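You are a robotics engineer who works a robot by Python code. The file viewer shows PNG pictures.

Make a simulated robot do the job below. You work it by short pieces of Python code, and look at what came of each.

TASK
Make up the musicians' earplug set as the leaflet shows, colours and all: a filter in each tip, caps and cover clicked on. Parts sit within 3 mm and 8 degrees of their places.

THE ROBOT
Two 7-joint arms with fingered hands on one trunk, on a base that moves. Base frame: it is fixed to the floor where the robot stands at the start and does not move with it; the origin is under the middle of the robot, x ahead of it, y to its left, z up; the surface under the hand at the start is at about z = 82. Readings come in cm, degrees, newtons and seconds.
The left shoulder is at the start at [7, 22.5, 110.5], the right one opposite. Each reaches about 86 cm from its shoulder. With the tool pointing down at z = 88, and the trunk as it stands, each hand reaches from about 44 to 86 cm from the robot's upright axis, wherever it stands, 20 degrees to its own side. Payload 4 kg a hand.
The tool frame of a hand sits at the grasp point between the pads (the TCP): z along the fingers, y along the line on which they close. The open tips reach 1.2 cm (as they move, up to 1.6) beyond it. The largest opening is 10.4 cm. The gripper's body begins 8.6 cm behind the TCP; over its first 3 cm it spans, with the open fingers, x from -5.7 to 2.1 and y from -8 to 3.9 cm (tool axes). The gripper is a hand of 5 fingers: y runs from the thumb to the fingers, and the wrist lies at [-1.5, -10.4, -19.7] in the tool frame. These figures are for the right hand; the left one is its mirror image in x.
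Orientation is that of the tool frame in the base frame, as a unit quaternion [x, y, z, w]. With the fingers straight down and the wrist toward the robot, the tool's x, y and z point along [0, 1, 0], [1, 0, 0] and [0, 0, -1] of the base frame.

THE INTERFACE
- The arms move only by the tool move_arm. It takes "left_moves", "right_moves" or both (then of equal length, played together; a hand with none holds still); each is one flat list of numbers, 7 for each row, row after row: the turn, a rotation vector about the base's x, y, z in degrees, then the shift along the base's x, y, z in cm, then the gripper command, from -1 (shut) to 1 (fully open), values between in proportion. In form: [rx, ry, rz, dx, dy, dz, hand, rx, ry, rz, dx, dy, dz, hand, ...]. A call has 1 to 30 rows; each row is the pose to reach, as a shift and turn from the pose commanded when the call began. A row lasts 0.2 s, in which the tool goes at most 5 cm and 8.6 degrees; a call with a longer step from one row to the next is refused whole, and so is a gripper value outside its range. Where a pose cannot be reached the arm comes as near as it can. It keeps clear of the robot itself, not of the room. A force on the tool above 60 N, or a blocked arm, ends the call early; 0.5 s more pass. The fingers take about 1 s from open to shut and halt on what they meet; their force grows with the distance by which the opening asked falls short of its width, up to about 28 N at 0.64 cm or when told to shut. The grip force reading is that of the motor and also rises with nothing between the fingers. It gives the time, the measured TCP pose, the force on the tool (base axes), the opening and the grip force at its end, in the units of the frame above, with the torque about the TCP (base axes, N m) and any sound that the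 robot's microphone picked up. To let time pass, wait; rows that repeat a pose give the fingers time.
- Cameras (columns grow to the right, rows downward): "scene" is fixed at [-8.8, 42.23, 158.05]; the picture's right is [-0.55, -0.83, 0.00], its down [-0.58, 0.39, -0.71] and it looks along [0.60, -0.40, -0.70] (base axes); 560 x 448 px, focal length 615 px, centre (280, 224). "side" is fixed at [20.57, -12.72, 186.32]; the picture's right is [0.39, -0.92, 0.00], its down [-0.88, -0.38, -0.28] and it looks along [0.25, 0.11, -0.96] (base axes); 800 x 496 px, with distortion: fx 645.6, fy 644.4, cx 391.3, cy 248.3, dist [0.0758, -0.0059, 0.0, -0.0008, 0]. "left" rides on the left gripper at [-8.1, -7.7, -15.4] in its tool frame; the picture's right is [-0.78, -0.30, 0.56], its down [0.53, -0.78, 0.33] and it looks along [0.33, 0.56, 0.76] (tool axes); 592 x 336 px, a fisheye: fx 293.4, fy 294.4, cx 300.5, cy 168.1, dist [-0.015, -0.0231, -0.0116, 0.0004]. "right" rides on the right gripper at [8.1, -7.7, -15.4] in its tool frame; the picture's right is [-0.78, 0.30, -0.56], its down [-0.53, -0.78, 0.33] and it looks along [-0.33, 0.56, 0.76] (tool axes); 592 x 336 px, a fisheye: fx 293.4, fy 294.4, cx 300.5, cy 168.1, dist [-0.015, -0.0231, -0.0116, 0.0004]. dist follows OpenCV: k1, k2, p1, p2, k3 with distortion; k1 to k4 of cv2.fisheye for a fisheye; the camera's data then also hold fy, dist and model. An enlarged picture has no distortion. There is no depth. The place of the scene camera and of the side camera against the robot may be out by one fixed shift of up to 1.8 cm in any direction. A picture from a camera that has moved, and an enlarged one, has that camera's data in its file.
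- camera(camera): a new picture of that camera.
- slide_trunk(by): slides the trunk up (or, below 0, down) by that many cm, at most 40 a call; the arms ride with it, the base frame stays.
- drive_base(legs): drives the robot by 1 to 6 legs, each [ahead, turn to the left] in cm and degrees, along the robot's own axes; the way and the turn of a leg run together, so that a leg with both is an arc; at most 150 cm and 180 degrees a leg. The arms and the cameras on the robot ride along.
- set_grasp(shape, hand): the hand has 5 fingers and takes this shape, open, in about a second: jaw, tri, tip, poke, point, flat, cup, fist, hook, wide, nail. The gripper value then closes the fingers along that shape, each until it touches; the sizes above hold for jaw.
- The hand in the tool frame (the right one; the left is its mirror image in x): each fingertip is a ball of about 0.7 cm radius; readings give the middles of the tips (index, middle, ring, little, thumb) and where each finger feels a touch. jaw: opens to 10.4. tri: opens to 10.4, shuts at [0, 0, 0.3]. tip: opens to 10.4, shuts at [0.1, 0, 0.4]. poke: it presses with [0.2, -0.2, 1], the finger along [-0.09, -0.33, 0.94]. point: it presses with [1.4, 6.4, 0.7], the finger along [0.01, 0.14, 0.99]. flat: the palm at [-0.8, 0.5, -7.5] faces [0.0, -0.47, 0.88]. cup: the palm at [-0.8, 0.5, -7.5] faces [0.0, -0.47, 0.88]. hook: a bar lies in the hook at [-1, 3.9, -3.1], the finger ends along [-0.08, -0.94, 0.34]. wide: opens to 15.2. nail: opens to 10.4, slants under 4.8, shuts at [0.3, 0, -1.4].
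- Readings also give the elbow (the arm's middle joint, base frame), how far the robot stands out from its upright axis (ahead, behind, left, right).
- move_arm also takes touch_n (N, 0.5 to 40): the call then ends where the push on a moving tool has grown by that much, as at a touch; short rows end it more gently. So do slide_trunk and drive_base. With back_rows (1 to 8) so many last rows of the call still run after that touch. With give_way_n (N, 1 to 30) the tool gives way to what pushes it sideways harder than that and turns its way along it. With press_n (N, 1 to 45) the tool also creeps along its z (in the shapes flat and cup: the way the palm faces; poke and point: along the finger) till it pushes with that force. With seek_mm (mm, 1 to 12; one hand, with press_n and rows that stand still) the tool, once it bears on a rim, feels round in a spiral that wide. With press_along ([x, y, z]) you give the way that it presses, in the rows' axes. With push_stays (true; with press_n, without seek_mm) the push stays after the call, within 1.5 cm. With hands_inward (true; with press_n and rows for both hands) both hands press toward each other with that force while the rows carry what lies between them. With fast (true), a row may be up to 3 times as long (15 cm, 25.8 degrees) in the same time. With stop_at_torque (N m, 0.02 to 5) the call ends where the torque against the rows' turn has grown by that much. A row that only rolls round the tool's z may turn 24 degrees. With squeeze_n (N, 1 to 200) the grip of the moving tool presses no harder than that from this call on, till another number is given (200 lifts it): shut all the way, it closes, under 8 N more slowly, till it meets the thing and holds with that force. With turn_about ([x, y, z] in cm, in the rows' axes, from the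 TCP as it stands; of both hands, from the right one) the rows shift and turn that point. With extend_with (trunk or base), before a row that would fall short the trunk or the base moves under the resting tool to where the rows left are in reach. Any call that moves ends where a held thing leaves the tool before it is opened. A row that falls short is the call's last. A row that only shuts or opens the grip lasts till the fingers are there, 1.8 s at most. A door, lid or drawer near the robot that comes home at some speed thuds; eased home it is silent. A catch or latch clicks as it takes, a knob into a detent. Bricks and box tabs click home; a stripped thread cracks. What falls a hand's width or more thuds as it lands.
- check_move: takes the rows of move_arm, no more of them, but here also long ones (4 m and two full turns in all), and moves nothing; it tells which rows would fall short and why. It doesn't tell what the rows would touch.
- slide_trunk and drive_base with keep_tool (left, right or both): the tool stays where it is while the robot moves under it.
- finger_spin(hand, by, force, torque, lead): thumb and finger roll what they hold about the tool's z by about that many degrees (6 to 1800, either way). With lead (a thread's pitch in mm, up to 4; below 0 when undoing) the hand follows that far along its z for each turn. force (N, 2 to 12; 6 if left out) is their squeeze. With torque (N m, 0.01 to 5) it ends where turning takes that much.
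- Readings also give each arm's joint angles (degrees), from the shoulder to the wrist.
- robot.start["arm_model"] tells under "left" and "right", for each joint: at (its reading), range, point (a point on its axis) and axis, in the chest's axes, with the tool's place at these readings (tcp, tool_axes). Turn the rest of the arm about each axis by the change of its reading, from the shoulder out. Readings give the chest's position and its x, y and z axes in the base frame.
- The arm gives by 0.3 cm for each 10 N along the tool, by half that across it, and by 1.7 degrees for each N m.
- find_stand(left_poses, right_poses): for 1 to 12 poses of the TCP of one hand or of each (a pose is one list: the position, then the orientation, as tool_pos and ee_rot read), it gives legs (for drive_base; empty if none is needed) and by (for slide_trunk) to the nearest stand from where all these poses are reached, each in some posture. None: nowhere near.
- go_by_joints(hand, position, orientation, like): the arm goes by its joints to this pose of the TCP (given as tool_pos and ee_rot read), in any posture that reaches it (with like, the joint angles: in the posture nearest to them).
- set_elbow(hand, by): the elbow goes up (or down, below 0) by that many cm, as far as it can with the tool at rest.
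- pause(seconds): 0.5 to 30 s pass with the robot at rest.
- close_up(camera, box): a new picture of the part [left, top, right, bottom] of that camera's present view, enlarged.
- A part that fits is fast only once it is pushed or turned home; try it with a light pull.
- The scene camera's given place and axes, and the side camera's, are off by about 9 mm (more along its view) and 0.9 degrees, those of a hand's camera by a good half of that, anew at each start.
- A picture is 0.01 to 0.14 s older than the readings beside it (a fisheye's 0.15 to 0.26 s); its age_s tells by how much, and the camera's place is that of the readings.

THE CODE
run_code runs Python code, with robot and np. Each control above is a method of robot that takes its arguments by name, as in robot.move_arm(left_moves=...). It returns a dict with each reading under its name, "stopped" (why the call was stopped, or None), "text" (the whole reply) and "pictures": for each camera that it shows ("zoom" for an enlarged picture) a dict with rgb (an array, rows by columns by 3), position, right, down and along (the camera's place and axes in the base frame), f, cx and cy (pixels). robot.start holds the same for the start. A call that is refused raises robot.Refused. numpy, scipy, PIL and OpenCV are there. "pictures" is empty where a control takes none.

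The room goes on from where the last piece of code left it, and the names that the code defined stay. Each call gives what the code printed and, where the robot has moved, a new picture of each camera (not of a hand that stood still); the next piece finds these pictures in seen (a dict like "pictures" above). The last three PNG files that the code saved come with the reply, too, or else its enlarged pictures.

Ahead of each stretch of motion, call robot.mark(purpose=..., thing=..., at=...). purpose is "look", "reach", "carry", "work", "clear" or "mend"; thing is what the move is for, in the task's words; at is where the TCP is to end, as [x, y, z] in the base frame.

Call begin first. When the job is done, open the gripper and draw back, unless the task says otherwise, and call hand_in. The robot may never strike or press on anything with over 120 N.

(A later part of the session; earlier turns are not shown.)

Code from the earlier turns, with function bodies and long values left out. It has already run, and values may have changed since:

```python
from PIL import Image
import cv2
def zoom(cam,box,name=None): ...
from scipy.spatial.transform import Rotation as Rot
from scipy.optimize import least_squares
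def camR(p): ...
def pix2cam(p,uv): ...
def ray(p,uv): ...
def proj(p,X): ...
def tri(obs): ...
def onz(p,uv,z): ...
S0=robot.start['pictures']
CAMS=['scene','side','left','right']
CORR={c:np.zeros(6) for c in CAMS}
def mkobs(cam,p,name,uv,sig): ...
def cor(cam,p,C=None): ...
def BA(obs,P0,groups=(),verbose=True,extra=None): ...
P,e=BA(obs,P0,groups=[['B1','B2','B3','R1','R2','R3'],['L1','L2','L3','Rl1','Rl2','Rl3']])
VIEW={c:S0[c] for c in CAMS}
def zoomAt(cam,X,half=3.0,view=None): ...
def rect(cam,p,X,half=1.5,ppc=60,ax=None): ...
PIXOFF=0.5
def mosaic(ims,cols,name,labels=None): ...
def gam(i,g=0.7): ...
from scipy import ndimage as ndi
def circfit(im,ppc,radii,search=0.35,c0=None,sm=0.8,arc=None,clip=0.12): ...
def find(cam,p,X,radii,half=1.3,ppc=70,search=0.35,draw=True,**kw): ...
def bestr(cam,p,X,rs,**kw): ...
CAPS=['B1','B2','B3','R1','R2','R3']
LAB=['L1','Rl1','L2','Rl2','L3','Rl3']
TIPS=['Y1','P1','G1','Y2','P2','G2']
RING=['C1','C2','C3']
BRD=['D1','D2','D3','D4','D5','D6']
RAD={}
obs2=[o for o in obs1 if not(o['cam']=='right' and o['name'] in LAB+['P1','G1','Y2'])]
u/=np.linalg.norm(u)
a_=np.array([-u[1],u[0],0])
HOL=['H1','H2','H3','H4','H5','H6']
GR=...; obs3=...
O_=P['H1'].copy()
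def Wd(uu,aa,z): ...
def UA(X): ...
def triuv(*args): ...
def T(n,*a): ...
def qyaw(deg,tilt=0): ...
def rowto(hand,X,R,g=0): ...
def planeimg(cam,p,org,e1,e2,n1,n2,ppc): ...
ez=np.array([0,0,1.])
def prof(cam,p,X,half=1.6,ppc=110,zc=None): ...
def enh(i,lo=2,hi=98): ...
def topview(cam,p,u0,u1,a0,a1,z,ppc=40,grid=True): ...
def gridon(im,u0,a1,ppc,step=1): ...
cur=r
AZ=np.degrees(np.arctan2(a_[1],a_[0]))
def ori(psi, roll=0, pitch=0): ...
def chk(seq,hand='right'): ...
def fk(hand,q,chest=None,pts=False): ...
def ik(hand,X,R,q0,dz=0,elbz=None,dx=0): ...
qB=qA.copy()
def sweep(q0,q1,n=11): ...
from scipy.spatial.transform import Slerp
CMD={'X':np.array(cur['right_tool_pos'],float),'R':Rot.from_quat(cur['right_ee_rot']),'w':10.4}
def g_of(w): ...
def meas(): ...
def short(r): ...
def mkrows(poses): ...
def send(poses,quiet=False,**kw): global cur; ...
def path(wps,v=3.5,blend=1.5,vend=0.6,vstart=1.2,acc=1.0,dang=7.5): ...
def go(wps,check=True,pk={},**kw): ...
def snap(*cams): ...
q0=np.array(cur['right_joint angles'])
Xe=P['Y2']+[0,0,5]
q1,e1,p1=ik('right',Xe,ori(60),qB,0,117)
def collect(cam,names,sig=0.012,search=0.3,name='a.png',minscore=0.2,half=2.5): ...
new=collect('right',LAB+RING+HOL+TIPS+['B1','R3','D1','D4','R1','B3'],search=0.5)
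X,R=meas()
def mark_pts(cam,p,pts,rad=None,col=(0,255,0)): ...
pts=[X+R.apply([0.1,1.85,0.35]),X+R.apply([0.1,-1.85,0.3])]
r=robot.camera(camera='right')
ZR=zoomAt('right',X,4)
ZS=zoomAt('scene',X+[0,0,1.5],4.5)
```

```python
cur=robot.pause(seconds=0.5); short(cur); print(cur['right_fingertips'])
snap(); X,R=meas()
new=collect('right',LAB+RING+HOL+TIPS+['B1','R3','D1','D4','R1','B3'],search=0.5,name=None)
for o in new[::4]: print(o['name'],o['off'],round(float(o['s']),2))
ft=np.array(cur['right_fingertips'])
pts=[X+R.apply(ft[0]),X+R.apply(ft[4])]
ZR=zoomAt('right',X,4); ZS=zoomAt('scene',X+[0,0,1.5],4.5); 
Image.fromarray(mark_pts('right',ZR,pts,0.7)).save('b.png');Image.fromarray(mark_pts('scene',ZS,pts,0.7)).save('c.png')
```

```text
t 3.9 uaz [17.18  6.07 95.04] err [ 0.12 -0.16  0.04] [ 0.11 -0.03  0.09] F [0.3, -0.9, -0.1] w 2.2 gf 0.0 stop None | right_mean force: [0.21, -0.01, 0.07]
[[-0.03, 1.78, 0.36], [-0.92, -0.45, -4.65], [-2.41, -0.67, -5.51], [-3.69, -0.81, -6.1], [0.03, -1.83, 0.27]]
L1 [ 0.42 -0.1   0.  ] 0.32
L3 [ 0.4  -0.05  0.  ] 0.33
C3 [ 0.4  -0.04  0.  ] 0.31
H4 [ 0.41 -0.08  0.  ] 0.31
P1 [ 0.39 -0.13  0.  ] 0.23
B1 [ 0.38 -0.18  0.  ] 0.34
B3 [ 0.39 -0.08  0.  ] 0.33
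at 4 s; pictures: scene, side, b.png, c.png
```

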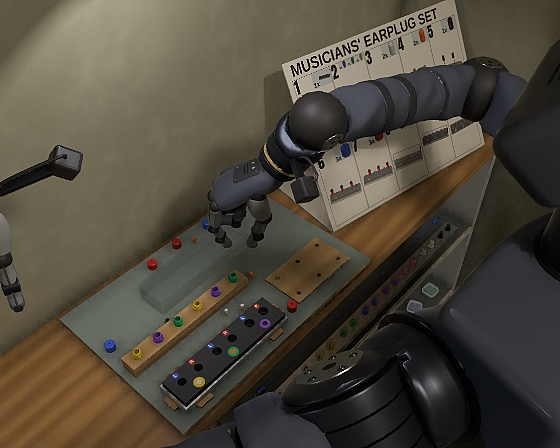

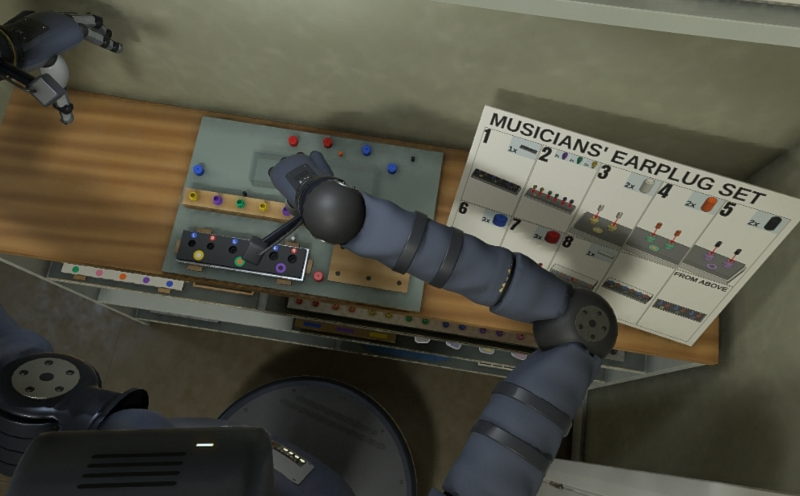

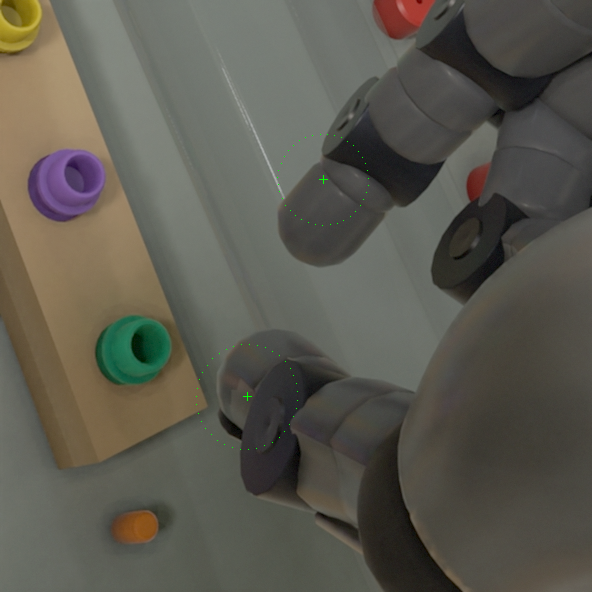

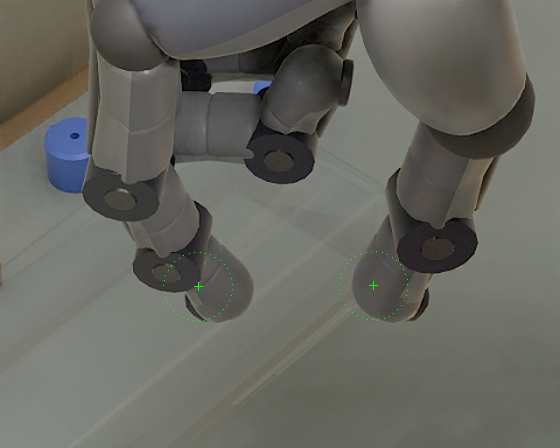

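```python
for o in new: o['pose']=1
OBS=obs2+obs3+new
P1,e=BA(OBS,P,groups=GR); P.update(P1)
print([(o['cam'],o['name'],round(float(x),2)) for o,x in zip(OBS,e) if x>0.025])
print(P['H1'],P['H6'])
Image.fromarray(mark_pts('right',ZR,pts,0.7)).save('b.png');Image.fromarray(mark_pts('scene',ZS,pts,0.7)).save('c.png')
print(R.inv().apply(ZR['position']-X), (R.inv()*Rot.from_matrix(camR(ZR))).as_matrix().T)
X0,R0=np.array(robot.start['right_tool_pos']),Rot.from_quat(robot.start['right_ee_rot'])
print(R0.inv().apply(S0['right']['position']-X0), (R0.inv()*Rot.from_matrix(camR(S0['right']))).as_matrix().T)
print(cur['right_tool_pos'],cur['right_ee_rot'])
```

```text
scene [ 0.7   0.96 -0.91] [ 0.6   0.6  -0.14] rms cm 0.008
side [-0.67  1.13  1.55] [-0.08  0.39 -0.52] rms cm 0.007
left [-0.49  0.05  0.27] [-0.01 -0.4   0.04] rms cm 0.009
right [-0.02 -0.28  0.02] [0.32 0.07 0.19] rms cm 0.014
shift [-0.99  0.22 -0.68] gz [84.3  85.15 83.42 86.29 84.21] cost 21.447733650556746
[('side', 'O2', 0.03), ('left', 'K1', 0.04), ('right', 'K1', 0.04), ('right', 'K2', 0.03), ('right', 'O2', 0.03), ('right', 'W1', 0.03), ('right', 'W2', 0.03)]
[34.22 27.52 85.15] [38.25 11.91 85.15]
[  8.06  -7.51 -15.53] [[-0.78  0.29 -0.56]
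 [-0.53 -0.78  0.33]
 [-0.34  0.55  0.76]]
[  7.89  -7.65 -15.59] [[-0.78  0.3  -0.56]
 [-0.53 -0.78  0.33]
 [-0.33  0.56  0.76]]
[44.12, 12.03, 95.04] [0.288, 0.958, 0.001, 0.0]
at 4 s; pictures: b.png, c.png
```

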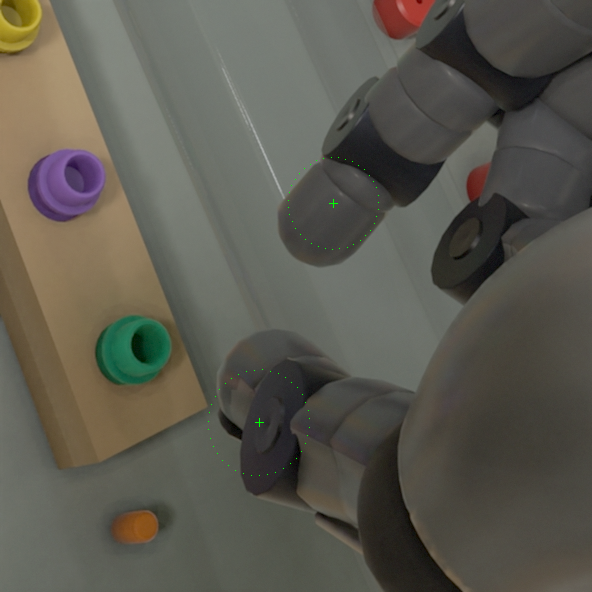

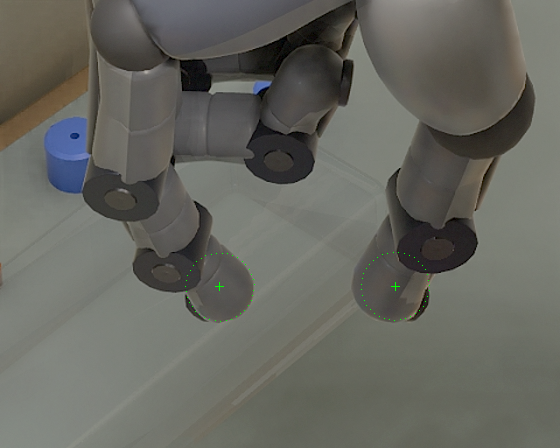

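```python
def refresh():
    global u,a_,O_,AZ
    u=P['H6']-P['H1'];u[2]=0;u/=np.linalg.norm(u);a_=np.array([-u[1],u[0],0]);O_=P['H1'].copy();O_[2]=0;AZ=np.degrees(np.arctan2(a_[1],a_[0]))
refresh();print(AZ)
Xe=P['Y2'].copy();Xe[2]=93.5
q1,e1,p1=ik('right',Xe,ori(60),qB,0,120);print(q1,e1)
robot.mark(purpose='reach',thing='yellow tip',at=[float(x) for x in P['Y2']])
try:
    cur=robot.go_by_joints(hand='right',position=[float(x) for x in Xe],orientation=[float(x) for x in ori(60).as_quat()],like=[float(x) for x in q1])
    CMD['X'],CMD['R']=Xe.copy(),ori(60); short(cur); print(cur['right_joint angles'],cur['right_elbow'],cur['chest position'])
except robot.Refused as ex: print('refused',ex)
```

```text
14.466733716952495
[ 107.52    0.18 -104.41   90.38   97.45  -40.24   17.14] 1.3951881744400849e-10
t 9.1 uaz [ 9.98  7.63 93.41] err [-0.04 -0.04 -0.09] [ 0.1  -0.13  0.13] F [-0.1, -0.8, -0.2] w 2.35 gf 0.0 stop None | 
[104.7, 0.9, -101.2, 90.6, 93.8, -43.3, 17.8] [38.97, -21.07, 118.51] [0.05, 0.15, 110.35]
at 9 s; pictures: scene, right, side
```

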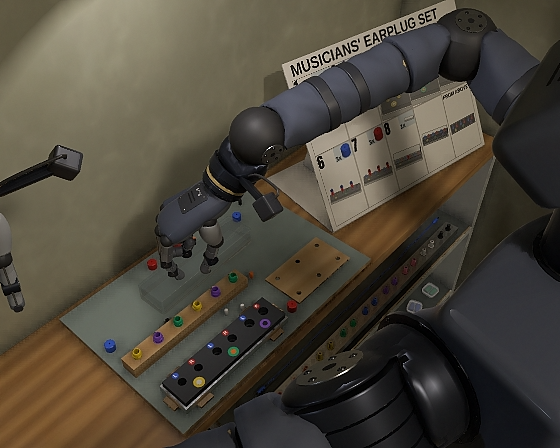

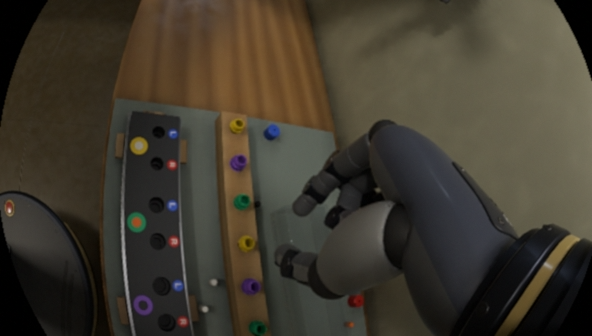

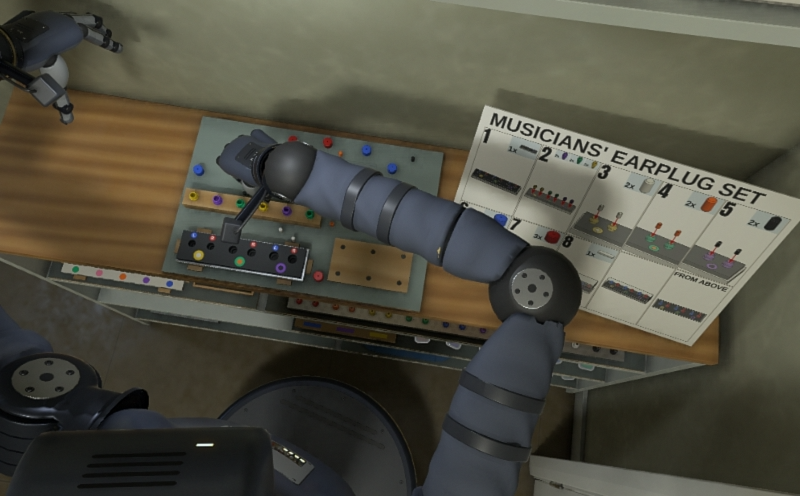

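```python
for k,psi,roll in [('H1',60,0),('H1',45,0),('Y1',60,0),('Y1',75,0),('K1',90,0),('W1',90,0),('B1',60,0),('B1',80,0),('B1',45,-15),('R3',0,0),('R3',30,0),('O2',90,12),('R2',60,20),('B2',50,20),('H1',60,20),('H2',60,20),('H6',60,20),('K2',10,0)]:
    print(k,psi,roll,chk([(P[k]+[0,0,4],ori(psi,roll)),(P[k]+[0,0,0.0],ori(psi,roll))])[:200])
snap()
def pnp(cam,ob,c0):
    Rs=ob[0]['R'];t=ob[0]['t'];Xs=np.array([P[o['name']] for o in ob]);ds=np.array([o['d'] for o in ob]);sg=np.array([o['sig'] for o in ob])
    def f(c,raw=False):
        v=((Xs-t)@Rs-c[:3])@Rot.from_rotvec(c[3:]).as_matrix();L=np.linalg.norm(v,axis=1,keepdims=True);e=v/L-ds
        if raw: return np.linalg.norm(e,axis=1)*L[:,0]
        return np.r_[(e/sg[:,None]).ravel(),(c[:3]-c0[:3])/0.12,(c[3:]-c0[3:])/np.radians(0.2)]
    s=least_squares(f,c0,loss='cauchy',f_scale=1.5);s=least_squares(f,s.x,loss='cauchy',f_scale=1.5)
    return s.x,f(s.x,True)
CR0=CORR['right'].copy()
new2=collect('right',LAB+RING+HOL+TIPS+['B1','R3','B2','R2'],search=0.5)
c,e=pnp('right',new2,CR0);print(c[:3],np.degrees(c[3:]),CR0[:3],np.degrees(CR0[3:]));print([(o['name'],round(float(x),3)) for o,x in zip(new2,e)])
CORR['right']=c
X,R=meas();ft=np.array(cur['right_fingertips']);print(ft[[0,4]])
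pts=[CMD['X']+CMD['R'].apply(ft[0]),CMD['X']+CMD['R'].apply(ft[4])]
ZR=zoomAt('right',X,3); ZS=zoomAt('scene',X+[0,0,0.5],3.5); 
Image.fromarray(mark_pts('right',ZR,pts,0.7)).save('b.png');Image.fromarray(mark_pts('scene',ZS,pts,0.7)).save('c.png')
```

```text
H1 60 0 every row is in reach
H1 45 0 every row is in reach
Y1 60 0 every row is in reach
Y1 75 0 every row is in reach
K1 90 0 every row is in reach
W1 90 0 every row is in reach
B1 60 0 right hand would fall short: row 1, 2 (row 1: the arm would meet the robot's body; short by 1.6 cm and 0.0 degrees; no clear posture reaches the last pose from here; it does with the tool turned by [1
B1 80 0 right hand would fall short: row 1, 2 (row 1: joint 2 at its end (1 is at the shoulder); short by 2.5 cm and 3.0 degrees; no clear posture reaches the last pose from here; it does with the tool turned
B1 45 -15 right hand would fall short: row 2 (row 2: the arm would meet the robot's body; short by 2.4 cm and 0.0 degrees; no clear posture reaches the last pose from here; it does with the base 10.0 cm ahead a
R3 0 0 every row is in reach
R3 30 0 every row is in reach
O2 90 12 every row is in reach
R2 60 20 every row is in reach
B2 50 20 every row is in reach
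H1 60 20 every row is in reach
H2 60 20 every row is in reach
H6 60 20 every row is in reach
K2 10 0 every row is in reach
[ 0.26 -0.26  0.01] [0.29 0.12 0.31] [-0.02 -0.28  0.02] [0.32 0.07 0.19]
[('L1', 0.002), ('Rl1', 0.002), ('L2', 0.004), ('Rl2', 0.002), ('L3', 0.001), ('C1', 0.002), ('C2', 0.006), ('C3', 0.003), ('H1', 0.003), ('H2', 0.003), ('H3', 0.01), ('H4', 0.005), ('H5', 0.004), ('Y1', 0.002), ('P1', 0.002), ('G1', 0.004), ('Y2', 0.007), ('B1', 0.001), ('R2', 0.002)]
[[-0.03  1.78  0.36]
 [-0.01 -1.9   0.3 ]]
at 9 s; pictures: scene, side, a.png, b.png, c.png
```

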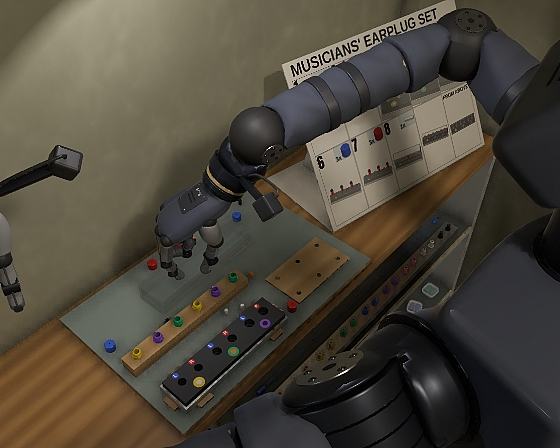

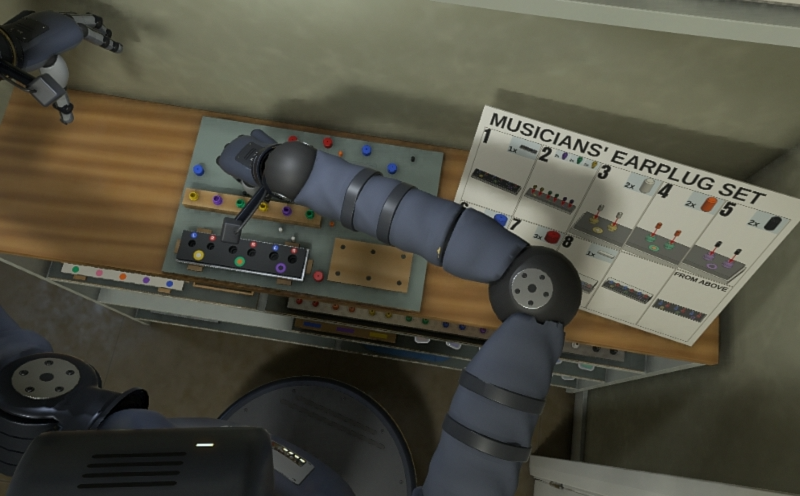

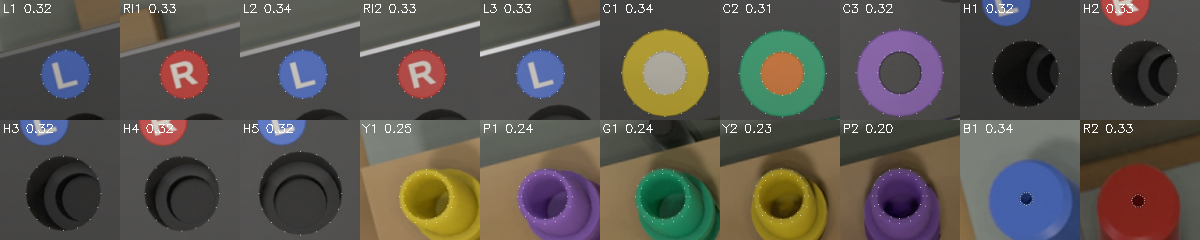

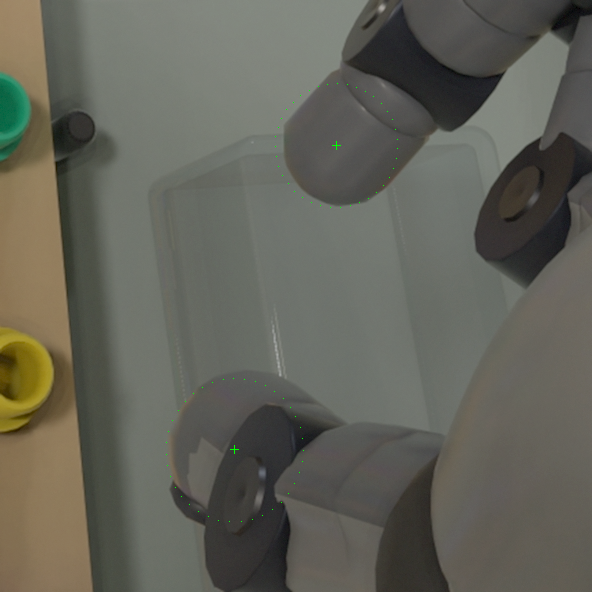

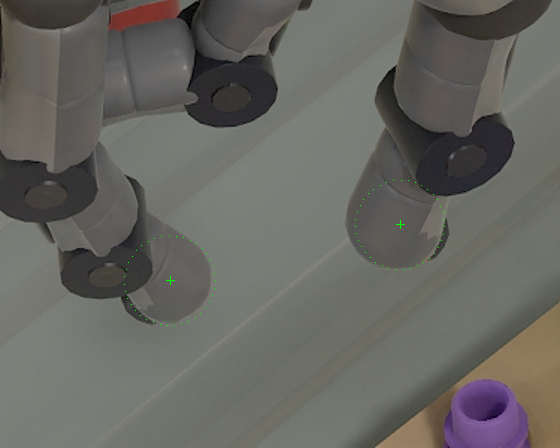

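```python
def facing(cam,p,X,half=1.3,ppc=70,up=ez):
    q=cor(cam,p);d=X-q['position'];d/=np.linalg.norm(d);e1=np.cross(d,up);e1/=np.linalg.norm(e1);e2=np.cross(d,e1)
    im,W=rect(cam,p,X,half,ppc,(e1,e2));return im,e1,e2
def ballfit(cam,p,X,r,arc):
    im,e1,e2=facing(cam,p,X);n=im.shape[0]
    c,s=circfit(im,70,[r],0.25,arc=arc,clip=0.04)
    Xw=X+(c[0]-(n-1)/2)/70*e1+(c[1]-(n-1)/2)/70*e2
    v=gam(im,0.6).copy()
    for t in np.radians(np.linspace(arc[0],arc[1],20)): v[int(round(c[1]+r*70*np.sin(t))),int(round(c[0]+r*70*np.cos(t)))]=(0,255,0)
    o=cor(cam,p)['position'];d=Xw-o;return (o,d/np.linalg.norm(d)),s,v
ims=[]
for nm,Xp,rs,arcs in (('index',pts[0],(0.62,0.64,0.66,0.68,0.7),{'scene':(-20,100),'right':(50,200)}),('thumb',pts[1],(0.7,0.72,0.74,0.76,0.78),{'scene':(70,190),'right':(150,290)})):
    for r_ in rs:
        a1=ballfit('scene',ZS,Xp,r_,arcs['scene']);a2=ballfit('right',ZR,Xp,r_,arcs['right'])
        Xb,e=tri([a1[0],a2[0]]);print(nm,r_,CMD['R'].inv().apply(Xb-CMD['X']),np.round(e,3),round(a1[1],3),round(a2[1],3))
        ims+=[a1[2],a2[2]]
mosaic(ims,10,'a.png')
q=cor('right',ZR);print(CMD['R'].inv().apply(q['position']-CMD['X']))
```

```text
index 0.62 [-0.01  1.76  0.33] [0. 0.] 0.185 0.177
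index 0.64 [-0.04  1.78  0.34] [0.01 0.01] 0.188 0.178
index 0.66 [-0.07  1.8   0.36] [0. 0.] 0.193 0.179
index 0.68 [-0.11  1.82  0.37] [0.01 0.01] 0.196 0.179
index 0.7 [-0.14  1.84  0.37] [0.01 0.01] 0.197 0.178
thumb 0.7 [-0.13 -1.76  0.31] [0.04 0.04] 0.187 0.14
thumb 0.72 [-0.1  -1.78  0.28] [0.02 0.02] 0.188 0.139
thumb 0.74 [-0.11 -1.81  0.28] [0.03 0.03] 0.189 0.143
thumb 0.76 [-0.11 -1.83  0.26] [0.02 0.02] 0.192 0.145
thumb 0.78 [-0.11 -1.86  0.24] [0.02 0.02] 0.195 0.145
[  8.11  -7.37 -15.55]
at 9 s; pictures: a.png
```

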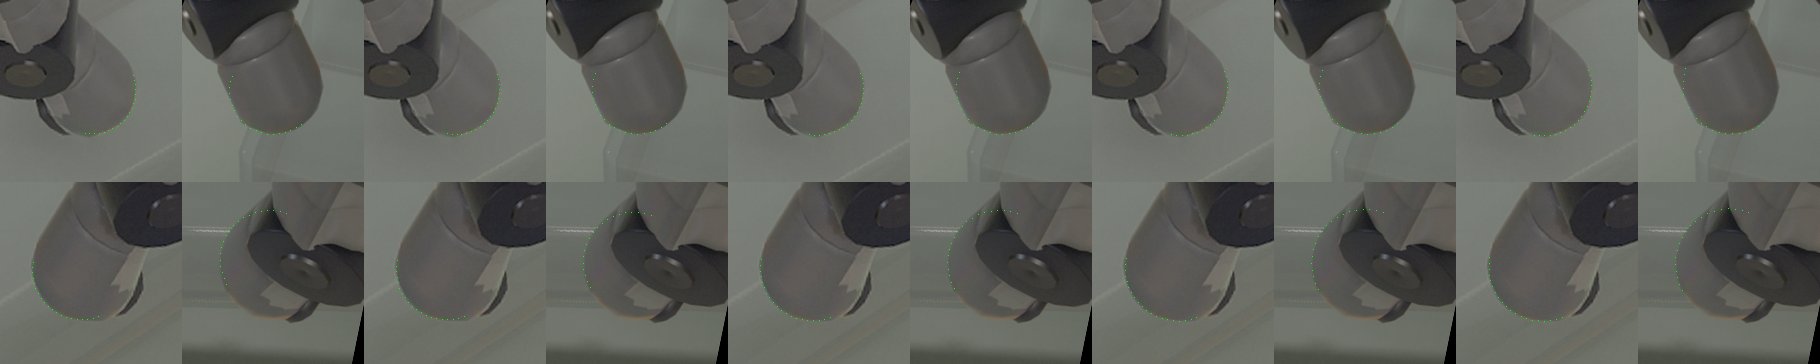

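```python
Xt=CMD['X']+CMD['R'].apply([-0.09,0.02,-0.01]);Rt=CMD['R']
q=cor('right',ZR);CAMT=(Rt.inv().apply(q['position']-Xt),Rt.inv()*Rot.from_matrix(camR(q)))
ERR={'X':Xt-CMD['X']}
STATIC=LAB+RING+HOL+TIPS+CAPS+BRD
def localize(names=None,name=None,verbose=True):
    """find the hand camera's true pose from the fixed marks; returns the true tool pose"""
    snap()
    p=VIEW['right'];Rn=camR(p)
    Xg=CMD['X']+ERR['X']+CMD['R'].apply(CAMT[0]);Rg=(CMD['R']*CAMT[1]).as_matrix()
    c0=np.r_[Rn.T@(Xg-p['position']),Rot.from_matrix(Rn.T@Rg).as_rotvec()];CORR['right']=c0
    ob=collect('right',names or STATIC,search=0.4,name=name,minscore=0.225)
    if len(ob)<3: print('few marks',len(ob)); return CMD['X']+ERR['X'],CMD['R']
    c,e=pnp('right',ob,c0); good=[o for o,x in zip(ob,e) if x<0.03]
    if len(good)>=3: c,e2=pnp('right',good,c0)
    CORR['right']=c;q=cor('right',p)
    Rt=Rot.from_matrix(camR(q))*CAMT[1].inv();Xt=q['position']-Rt.apply(CAMT[0])
    if verbose: print('marks %d/%d'%(len(good),len(ob)),'true-cmd',Xt-CMD['X'],np.degrees((Rt*CMD['R'].inv()).as_rotvec()),'bad',[(o['name'],round(float(x),2)) for o,x in zip(ob,e) if x>=0.03])
    ERR['X']=Xt-CMD['X'];ERR['T']=(Xt,Rt)
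    return Xt,Rt
PINCH=np.array([0.04,0.02,0.33])
def tcp_for(Xp,R): return np.asarray(Xp,float)-R.apply(PINCH)-ERR['X']
def gohold(wps,hold=2,check=True,pk={},**kw):
    ps=path(wps,**pk);ps+=[ps[-1]]*hold
    assert len(ps)<=30,len(ps)
    if check:
        t=robot.check_move(right_moves=mkrows(ps))['text']
        if not t.startswith('every row'): raise RuntimeError('NOT MOVED: '+t)
    return send(ps,**kw)
def views(X,half=2.5,name='b.png',pts=(),rad=None,cams=('right','scene')):
    ims=[];out={}
    for c in cams:
        p=zoomAt(c,X,half);out[c]=p;im=mark_pts(c,p,pts,rad)
        uv=proj(cor(c,p),X)[0];s=p['f']*half/np.linalg.norm(X-p['position'])
        M=np.array([[s/280,0,uv[0]-s],[0,s/280,uv[1]-s]]);ims.append(cv2.warpAffine(im,M,(560,560),flags=cv2.WARP_INVERSE_MAP|cv2.INTER_CUBIC))
    mosaic(ims,len(ims),name);return out
Rg=ori(60);G=P['Y2'].copy();G[2]=86.13
robot.mark(purpose='reach',thing='yellow tip',at=[float(x) for x in tcp_for(G,Rg)])
gohold([(tcp_for(G,Rg),Rg,2.2)],pk=dict(vend=0.4,acc=0.6))
Xt,Rt=localize(name='a.png')
print('pinch - target (tool axes)',Rt.inv().apply(Xt+Rt.apply(PINCH)-G),cur['right_fingertips'])
views(G,pts=[P['Y2']]);
```

```text
t 10.8 uaz [10.    7.57 86.44] err [-0.03 -0.05 -0.01] [ 0.08 -0.24  0.13] F [-0.3, 0.8, -0.1] w 2.35 gf 0.1 stop None | right_mean force: [0.16, -0.09, 0.32] / right joints allow a turn about the tool's z of: [80.0, -80.0]
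marks 19/19 true-cmd [-0.04 -0.05  0.05] [ 0.   -0.08  0.06] bad []
pinch - target (tool axes) [ 0.11 -0.08 -0.04] [[-0.03, 1.78, 0.36], [-0.92, -0.45, -4.65], [-2.41, -0.67, -5.51], [-3.69, -0.81, -6.1], [-0.01, -1.9, 0.3]]
at 11 s; pictures: scene, right, side, a.png, b.png
```

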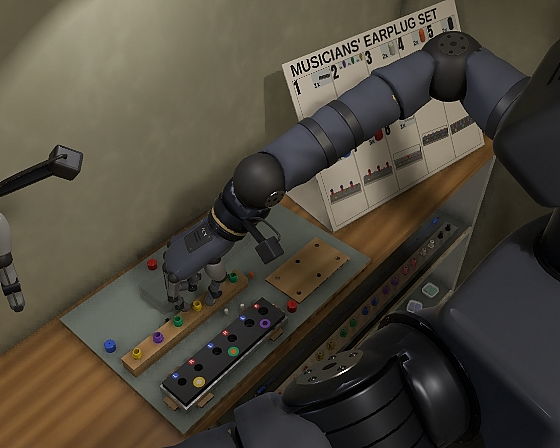

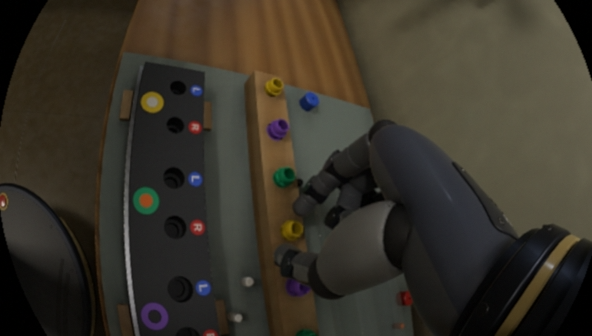

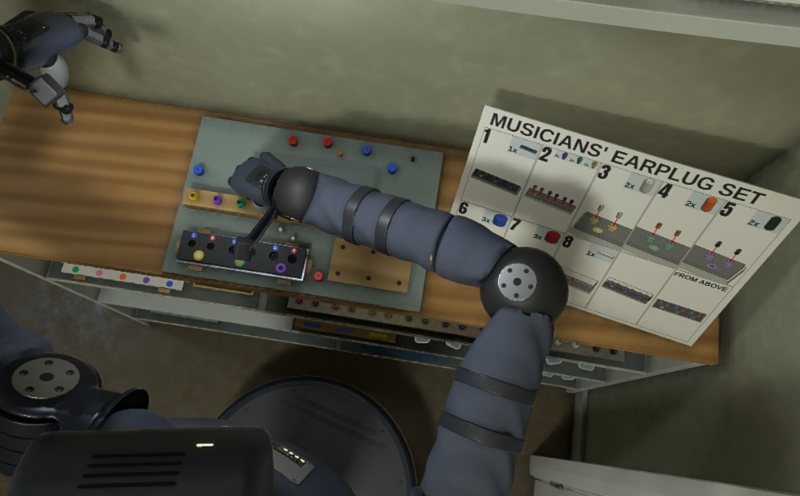

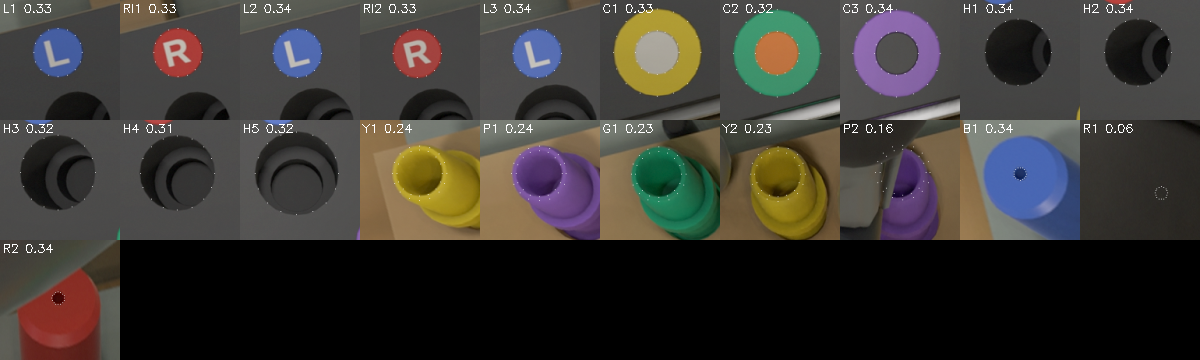

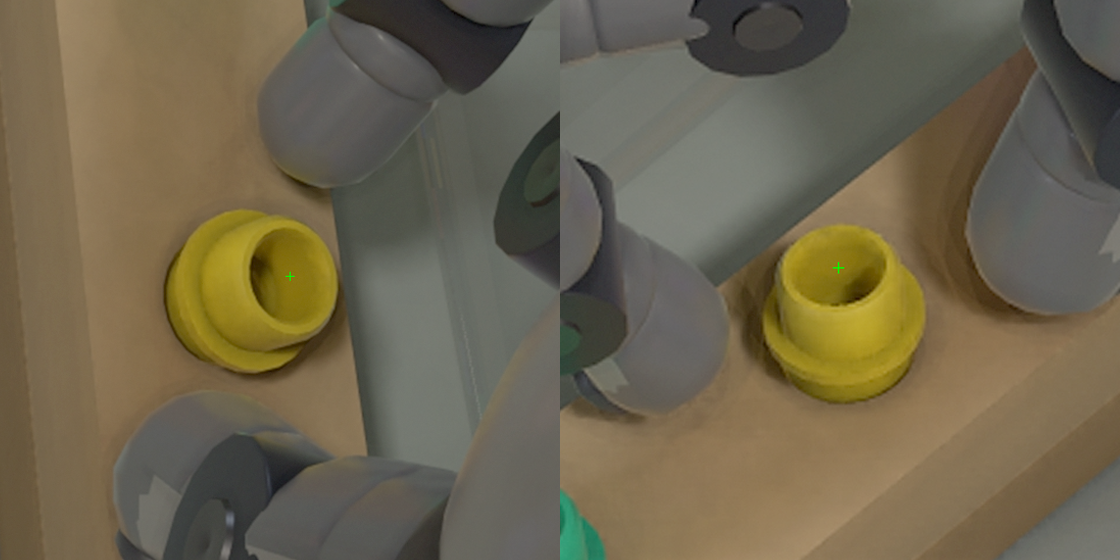

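```python
Xg=tcp_for(G,Rg)
send([(Xg,Rg,2.2),(Xg,Rg,0),(Xg,Rg,0),(Xg,Rg,0)],squeeze_n=6)
print(cur['right_fingertips'])
STATIC.remove('Y2')
Xt,Rt=localize()
print('pinch - target (tool axes)',Rt.inv().apply(Xt+Rt.apply(PINCH)-G))
V=views(G,pts=[P['Y2']]);
```

```text
t 12.8 uaz [ 9.89  7.64 86.45] err [-0.12  0.03  0.04] [ 0.08 -0.24  0.13] F [0.5, -0.5, 0.5] w 0.74 gf 5.2 stop None | right_mean force: [-0.05, -0.11, 0.73] / right_touch: [[0.07, 0.49, 0.39], -, -, -, [-0.02, -0.61, 0.38]] / right joints allow a turn about the tool's z of: [80.0, -80.0]
[[0.1, 0.98, 0.4], [-0.89, -0.34, -5.46], [-2.52, -0.7, -6.36], [-3.51, -0.68, -6.79], [0.01, -1.2, 0.36]]
marks 18/18 true-cmd [-0.02 -0.03  0.09] [ 0.01 -0.1   0.07] bad []
pinch - target (tool axes) [-0.02  0.03 -0.04]
at 13 s; pictures: scene, right, side, b.png
```

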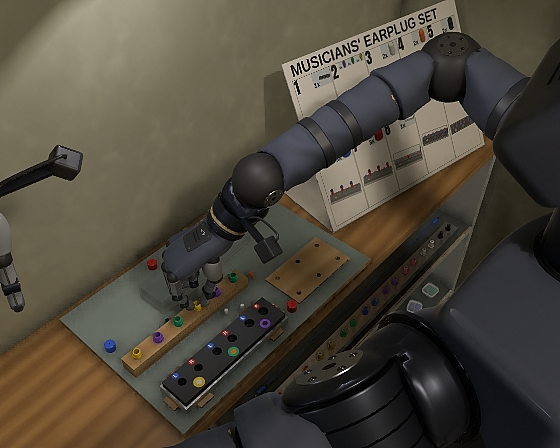

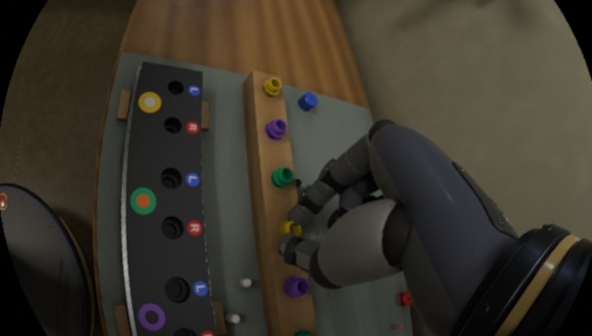

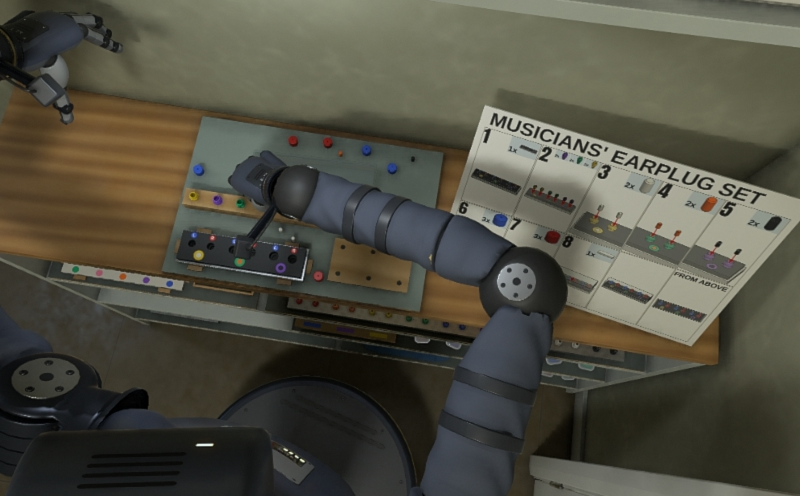

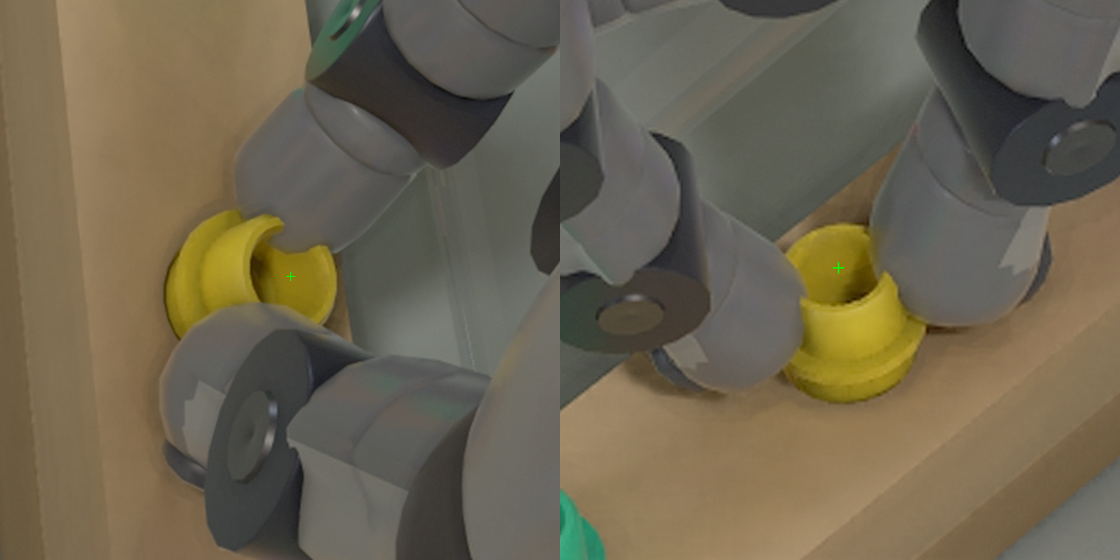

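```python
HELD={'top':Rt.inv().apply(P['Y2']-Xt),'ax':Rt.inv().apply(ez)}
print(HELD)
def tcp_held(top,R): return np.asarray(top,float)-R.apply(HELD['top'])-ERR['X']
def circ3(C,ax,r,n=40):
    e1=np.cross(ax,[1,0,0]);e1/=np.linalg.norm(e1);e2=np.cross(ax,e1);t=np.linspace(0,2*np.pi,n,endpoint=False)[:,None]
    return C+r*(np.cos(t)*e1+np.sin(t)*e2)
def views2(X,curves,half=2.5,name='b.png',cams=('right','scene'),size=560,save=True):
    ims=[];out={}
    for c in cams:
        p=zoomAt(c,X,half);out[c]=p;q=cor(c,p)
        d=X-q['position'];d/=np.linalg.norm(d);e1=np.cross(d,ez);e1/=np.linalg.norm(e1);e2=np.cross(d,e1)
        ppc=size/2/half;im=gam(rect(c,p,X,half,ppc,(e1,e2))[0],0.6).copy();n=im.shape[0]
        for cv_ in curves:
            v=cv_-q['position'];v=q['position']+v*(((X-q['position'])@d)/(v@d))[:,None]-X
            for x,y in zip(v@e1*ppc+(n-1)/2,v@e2*ppc+(n-1)/2): cv2.circle(im,(int(round(x*4)),int(round(y*4))),3,(255,0,255),-1,cv2.LINE_AA,2)
        ims.append(im)
    if save: mosaic(ims,len(ims),name)
    return out if save else ims
def tipcurves(top,ax): return [circ3(top,ax,0.5),circ3(top-0.7*ax,ax,0.71)]
top=P['H2'].copy();top[2]=P['Y2'][2]+2.9
Xh=tcp_held(top,Rg)
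robot.mark(purpose='carry',thing='yellow tip',at=[float(x) for x in Xh-[0,0,2.9]])
gohold([(CMD['X']+[0,0,3.9],Rg,0,1.5),(Xh+[0,0,1.0],Rg,0),(Xh,Rg,0)],pk=dict(vstart=0.5,vend=0.4,acc=0.6,blend=1.2))
Xt,Rt=localize()
tp=Xt+Rt.apply(HELD['top']);ax=Rt.apply(HELD['ax']);print(tp-top,ax)
V=views2(tp-1.5*ez,tipcurves(tp,ax)+[circ3(P['H2'],ez,0.61)],half=2.6);
```

```text
{'top': array([ 0.06, -0.01,  0.2 ]), 'ax': array([-0.,  0., -1.])}
t 15.3 uaz [ 3.03  0.06 89.26] err [-0.   -0.06 -0.05] [ 0.08 -0.24  0.13] F [-0.3, 0.2, -0.3] w 0.57 gf 5.7 stop None | right_mean force: [0.51, -0.07, 0.28] / right_touch: [[0.03, 0.51, 0.47], -, -, -, [-0.04, -0.55, 0.36]] / right joints allow a turn about the tool's z of: [50.0, -70.0]
marks 8/8 true-cmd [ 0.07 -0.07  0.15] [-0.02 -0.08  0.03] bad []
[ 0.09 -0.05  0.06] [0. 0. 1.]
at 15 s; pictures: scene, right, side, b.png
```

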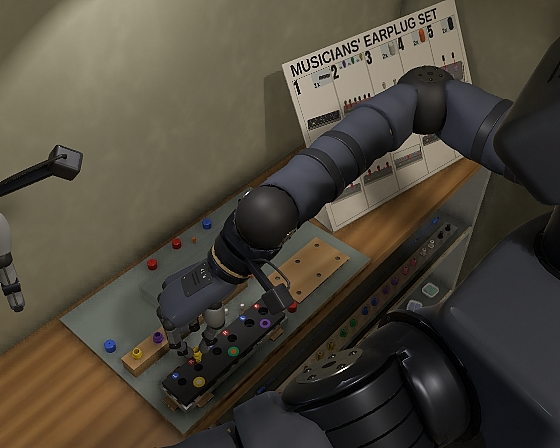

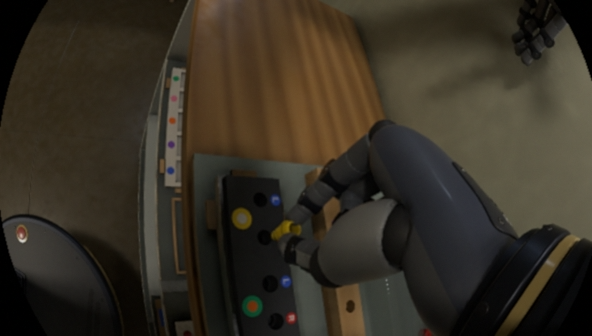

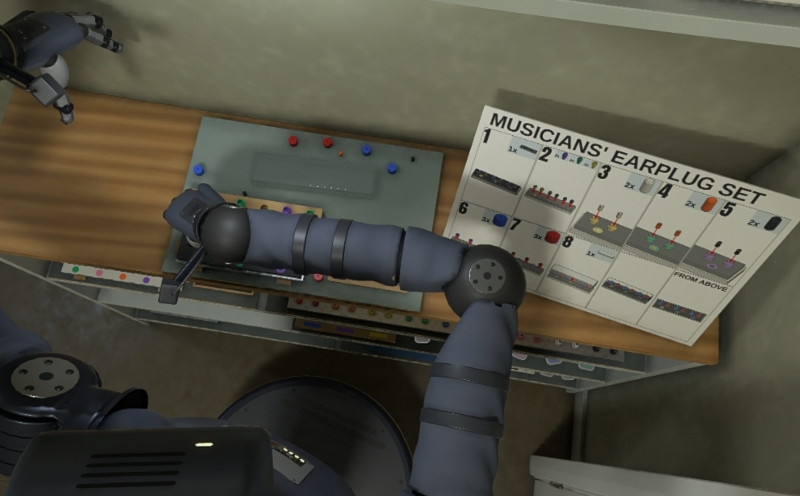

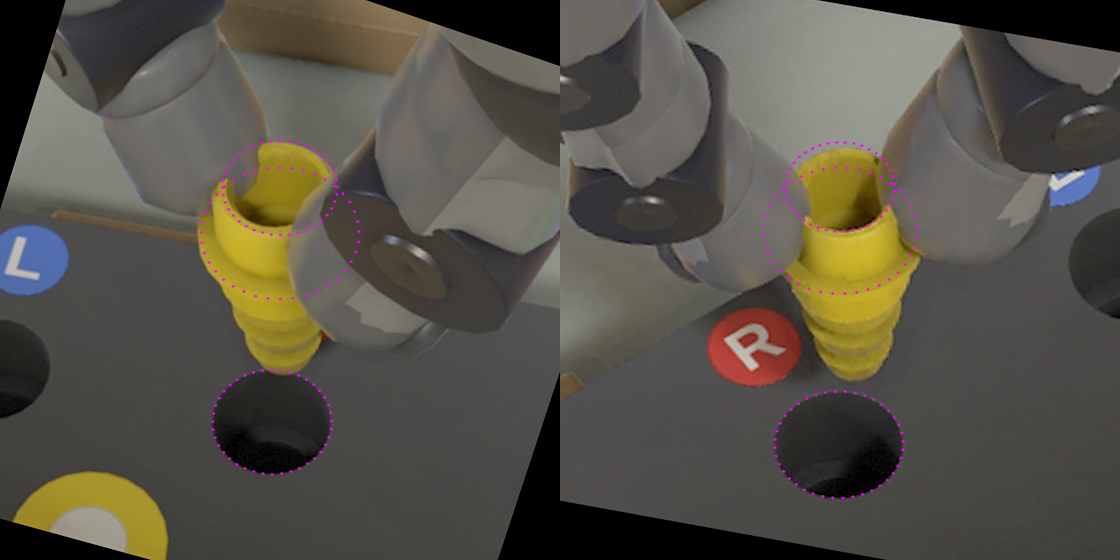

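```python
def cmask(im,col):
    h=cv2.cvtColor(im,cv2.COLOR_RGB2HSV).astype(int);H,S_,V_=h[...,0],h[...,1],h[...,2]
    m={'Y':(H>=19)&(H<=32)&(S_>165),'G':(H>=65)&(H<=90)&(S_>130),'P':(H>=122)&(H<=148)&(S_>90),'O':(H>=5)&(H<=17)&(S_>175),
       'B':(H>=105)&(H<=122)&(S_>120),'R':((H<=4)|(H>=174))&(S_>140)}[col]&(V_>22)
    return ndi.binary_fill_holes(ndi.binary_opening(m,iterations=2))
def nose(V,X,col,half=2.6,size=560):
    rays=[];ims=[]
    for c,p in V.items():
        ppc=size/2/half;im,e1,e2=facing(c,p,X,half,ppc);n=im.shape[0];m=cmask(im,col)
        lab,_=ndi.label(m);k=lab[n//2-10:n//2+10,n//2-10:n//2+10];m=lab==np.bincount(k[k>0]).argmax()
        ys=np.where(m.any(1))[0];yb=ys.max()
        rows=range(yb-int(0.6*ppc),yb-int(0.15*ppc));xm=np.mean([(np.where(m[y])[0].min()+np.where(m[y])[0].max())/2 for y in rows])
        Xw=X+(xm-(n-1)/2)/ppc*e1+(yb-0.35*ppc-(n-1)/2)/ppc*e2;o=cor(c,p)['position'];d=Xw-o;rays.append((o,d/np.linalg.norm(d)))
        v=gam(im).copy();v[m^ndi.binary_erosion(m)]=(255,0,255);ims.append(v)
    N,e=tri(rays);return N,e,ims
N,e,ims=nose(V,tp-1.5*ez,'Y');print(N,e,N-P['H2'],'top-nose',tp-N);mosaic(ims,2,'a.png');
```

```text
[34.92 24.53 86.92] [0.01994745821452016, 0.019947458214532133] [-0.05 -0.1   1.77] top-nose [0.14 0.06 2.33]
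at 15 s; pictures: a.png
```

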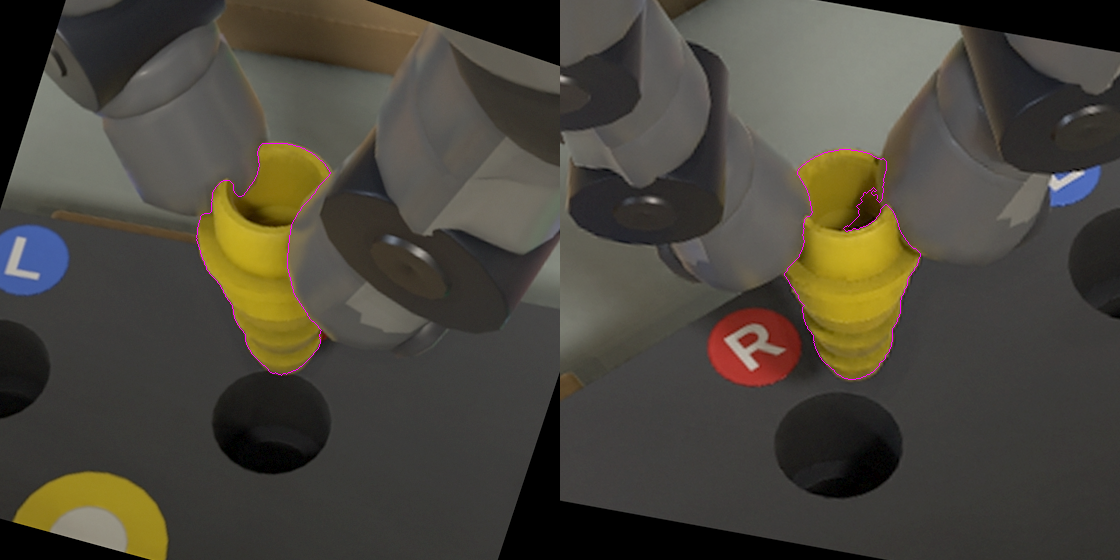

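```python
mid=N+0.35*(tp-N);d=P['H2']-mid;d[2]=0
X1=CMD['X']+d;z0=X1[2];zt=tp[2]
wps=[(X1-[0,0,0.5],Rg,0,0.5),(X1-[0,0,zt-86.5],Rg,0,0.5),(X1-[0,0,zt-86.05],Rg,0,0.15)]
r=go(wps,pk=dict(vstart=0.4,vend=0.15,acc=0.3,blend=0.2),touch_n=2.5)
Xt,Rt=localize()
tp=Xt+Rt.apply(HELD['top']);print(tp-P['H2'])
V=views2(tp-0.5*ez,tipcurves(tp,ez)+[circ3(P['H2'],ez,0.61)],half=2.2);
```

```text
t 17.8 uaz [ 2.82  0.14 86.32] err [0. 0. 0.] [0. 0. 0.] F [-1.0, -0.5, 0.9] w 0.77 gf 5.8 stop stopped in row 9 (right hand): the force on the tool changed by as much as was asked; the commanded pose now lies on the row's line, as far along as the tool got | right_touch: [[0.07, 0.48, 0.35], -, -, -, [0.09, -0.66, 0.37]] / right joints allow a turn about the tool's z of: [50.0, -70.0] / stopped in row 9 (right hand): the force on the tool changed by as much as was asked; the commanded pose now lies on the row's line, as far along as the tool got
marks 6/6 true-cmd [ 0.08 -0.13  0.13] [-0.04  0.01 -0.01] bad []
[0.11 0.07 1.1 ]
at 18 s; pictures: scene, right, side, b.png
```

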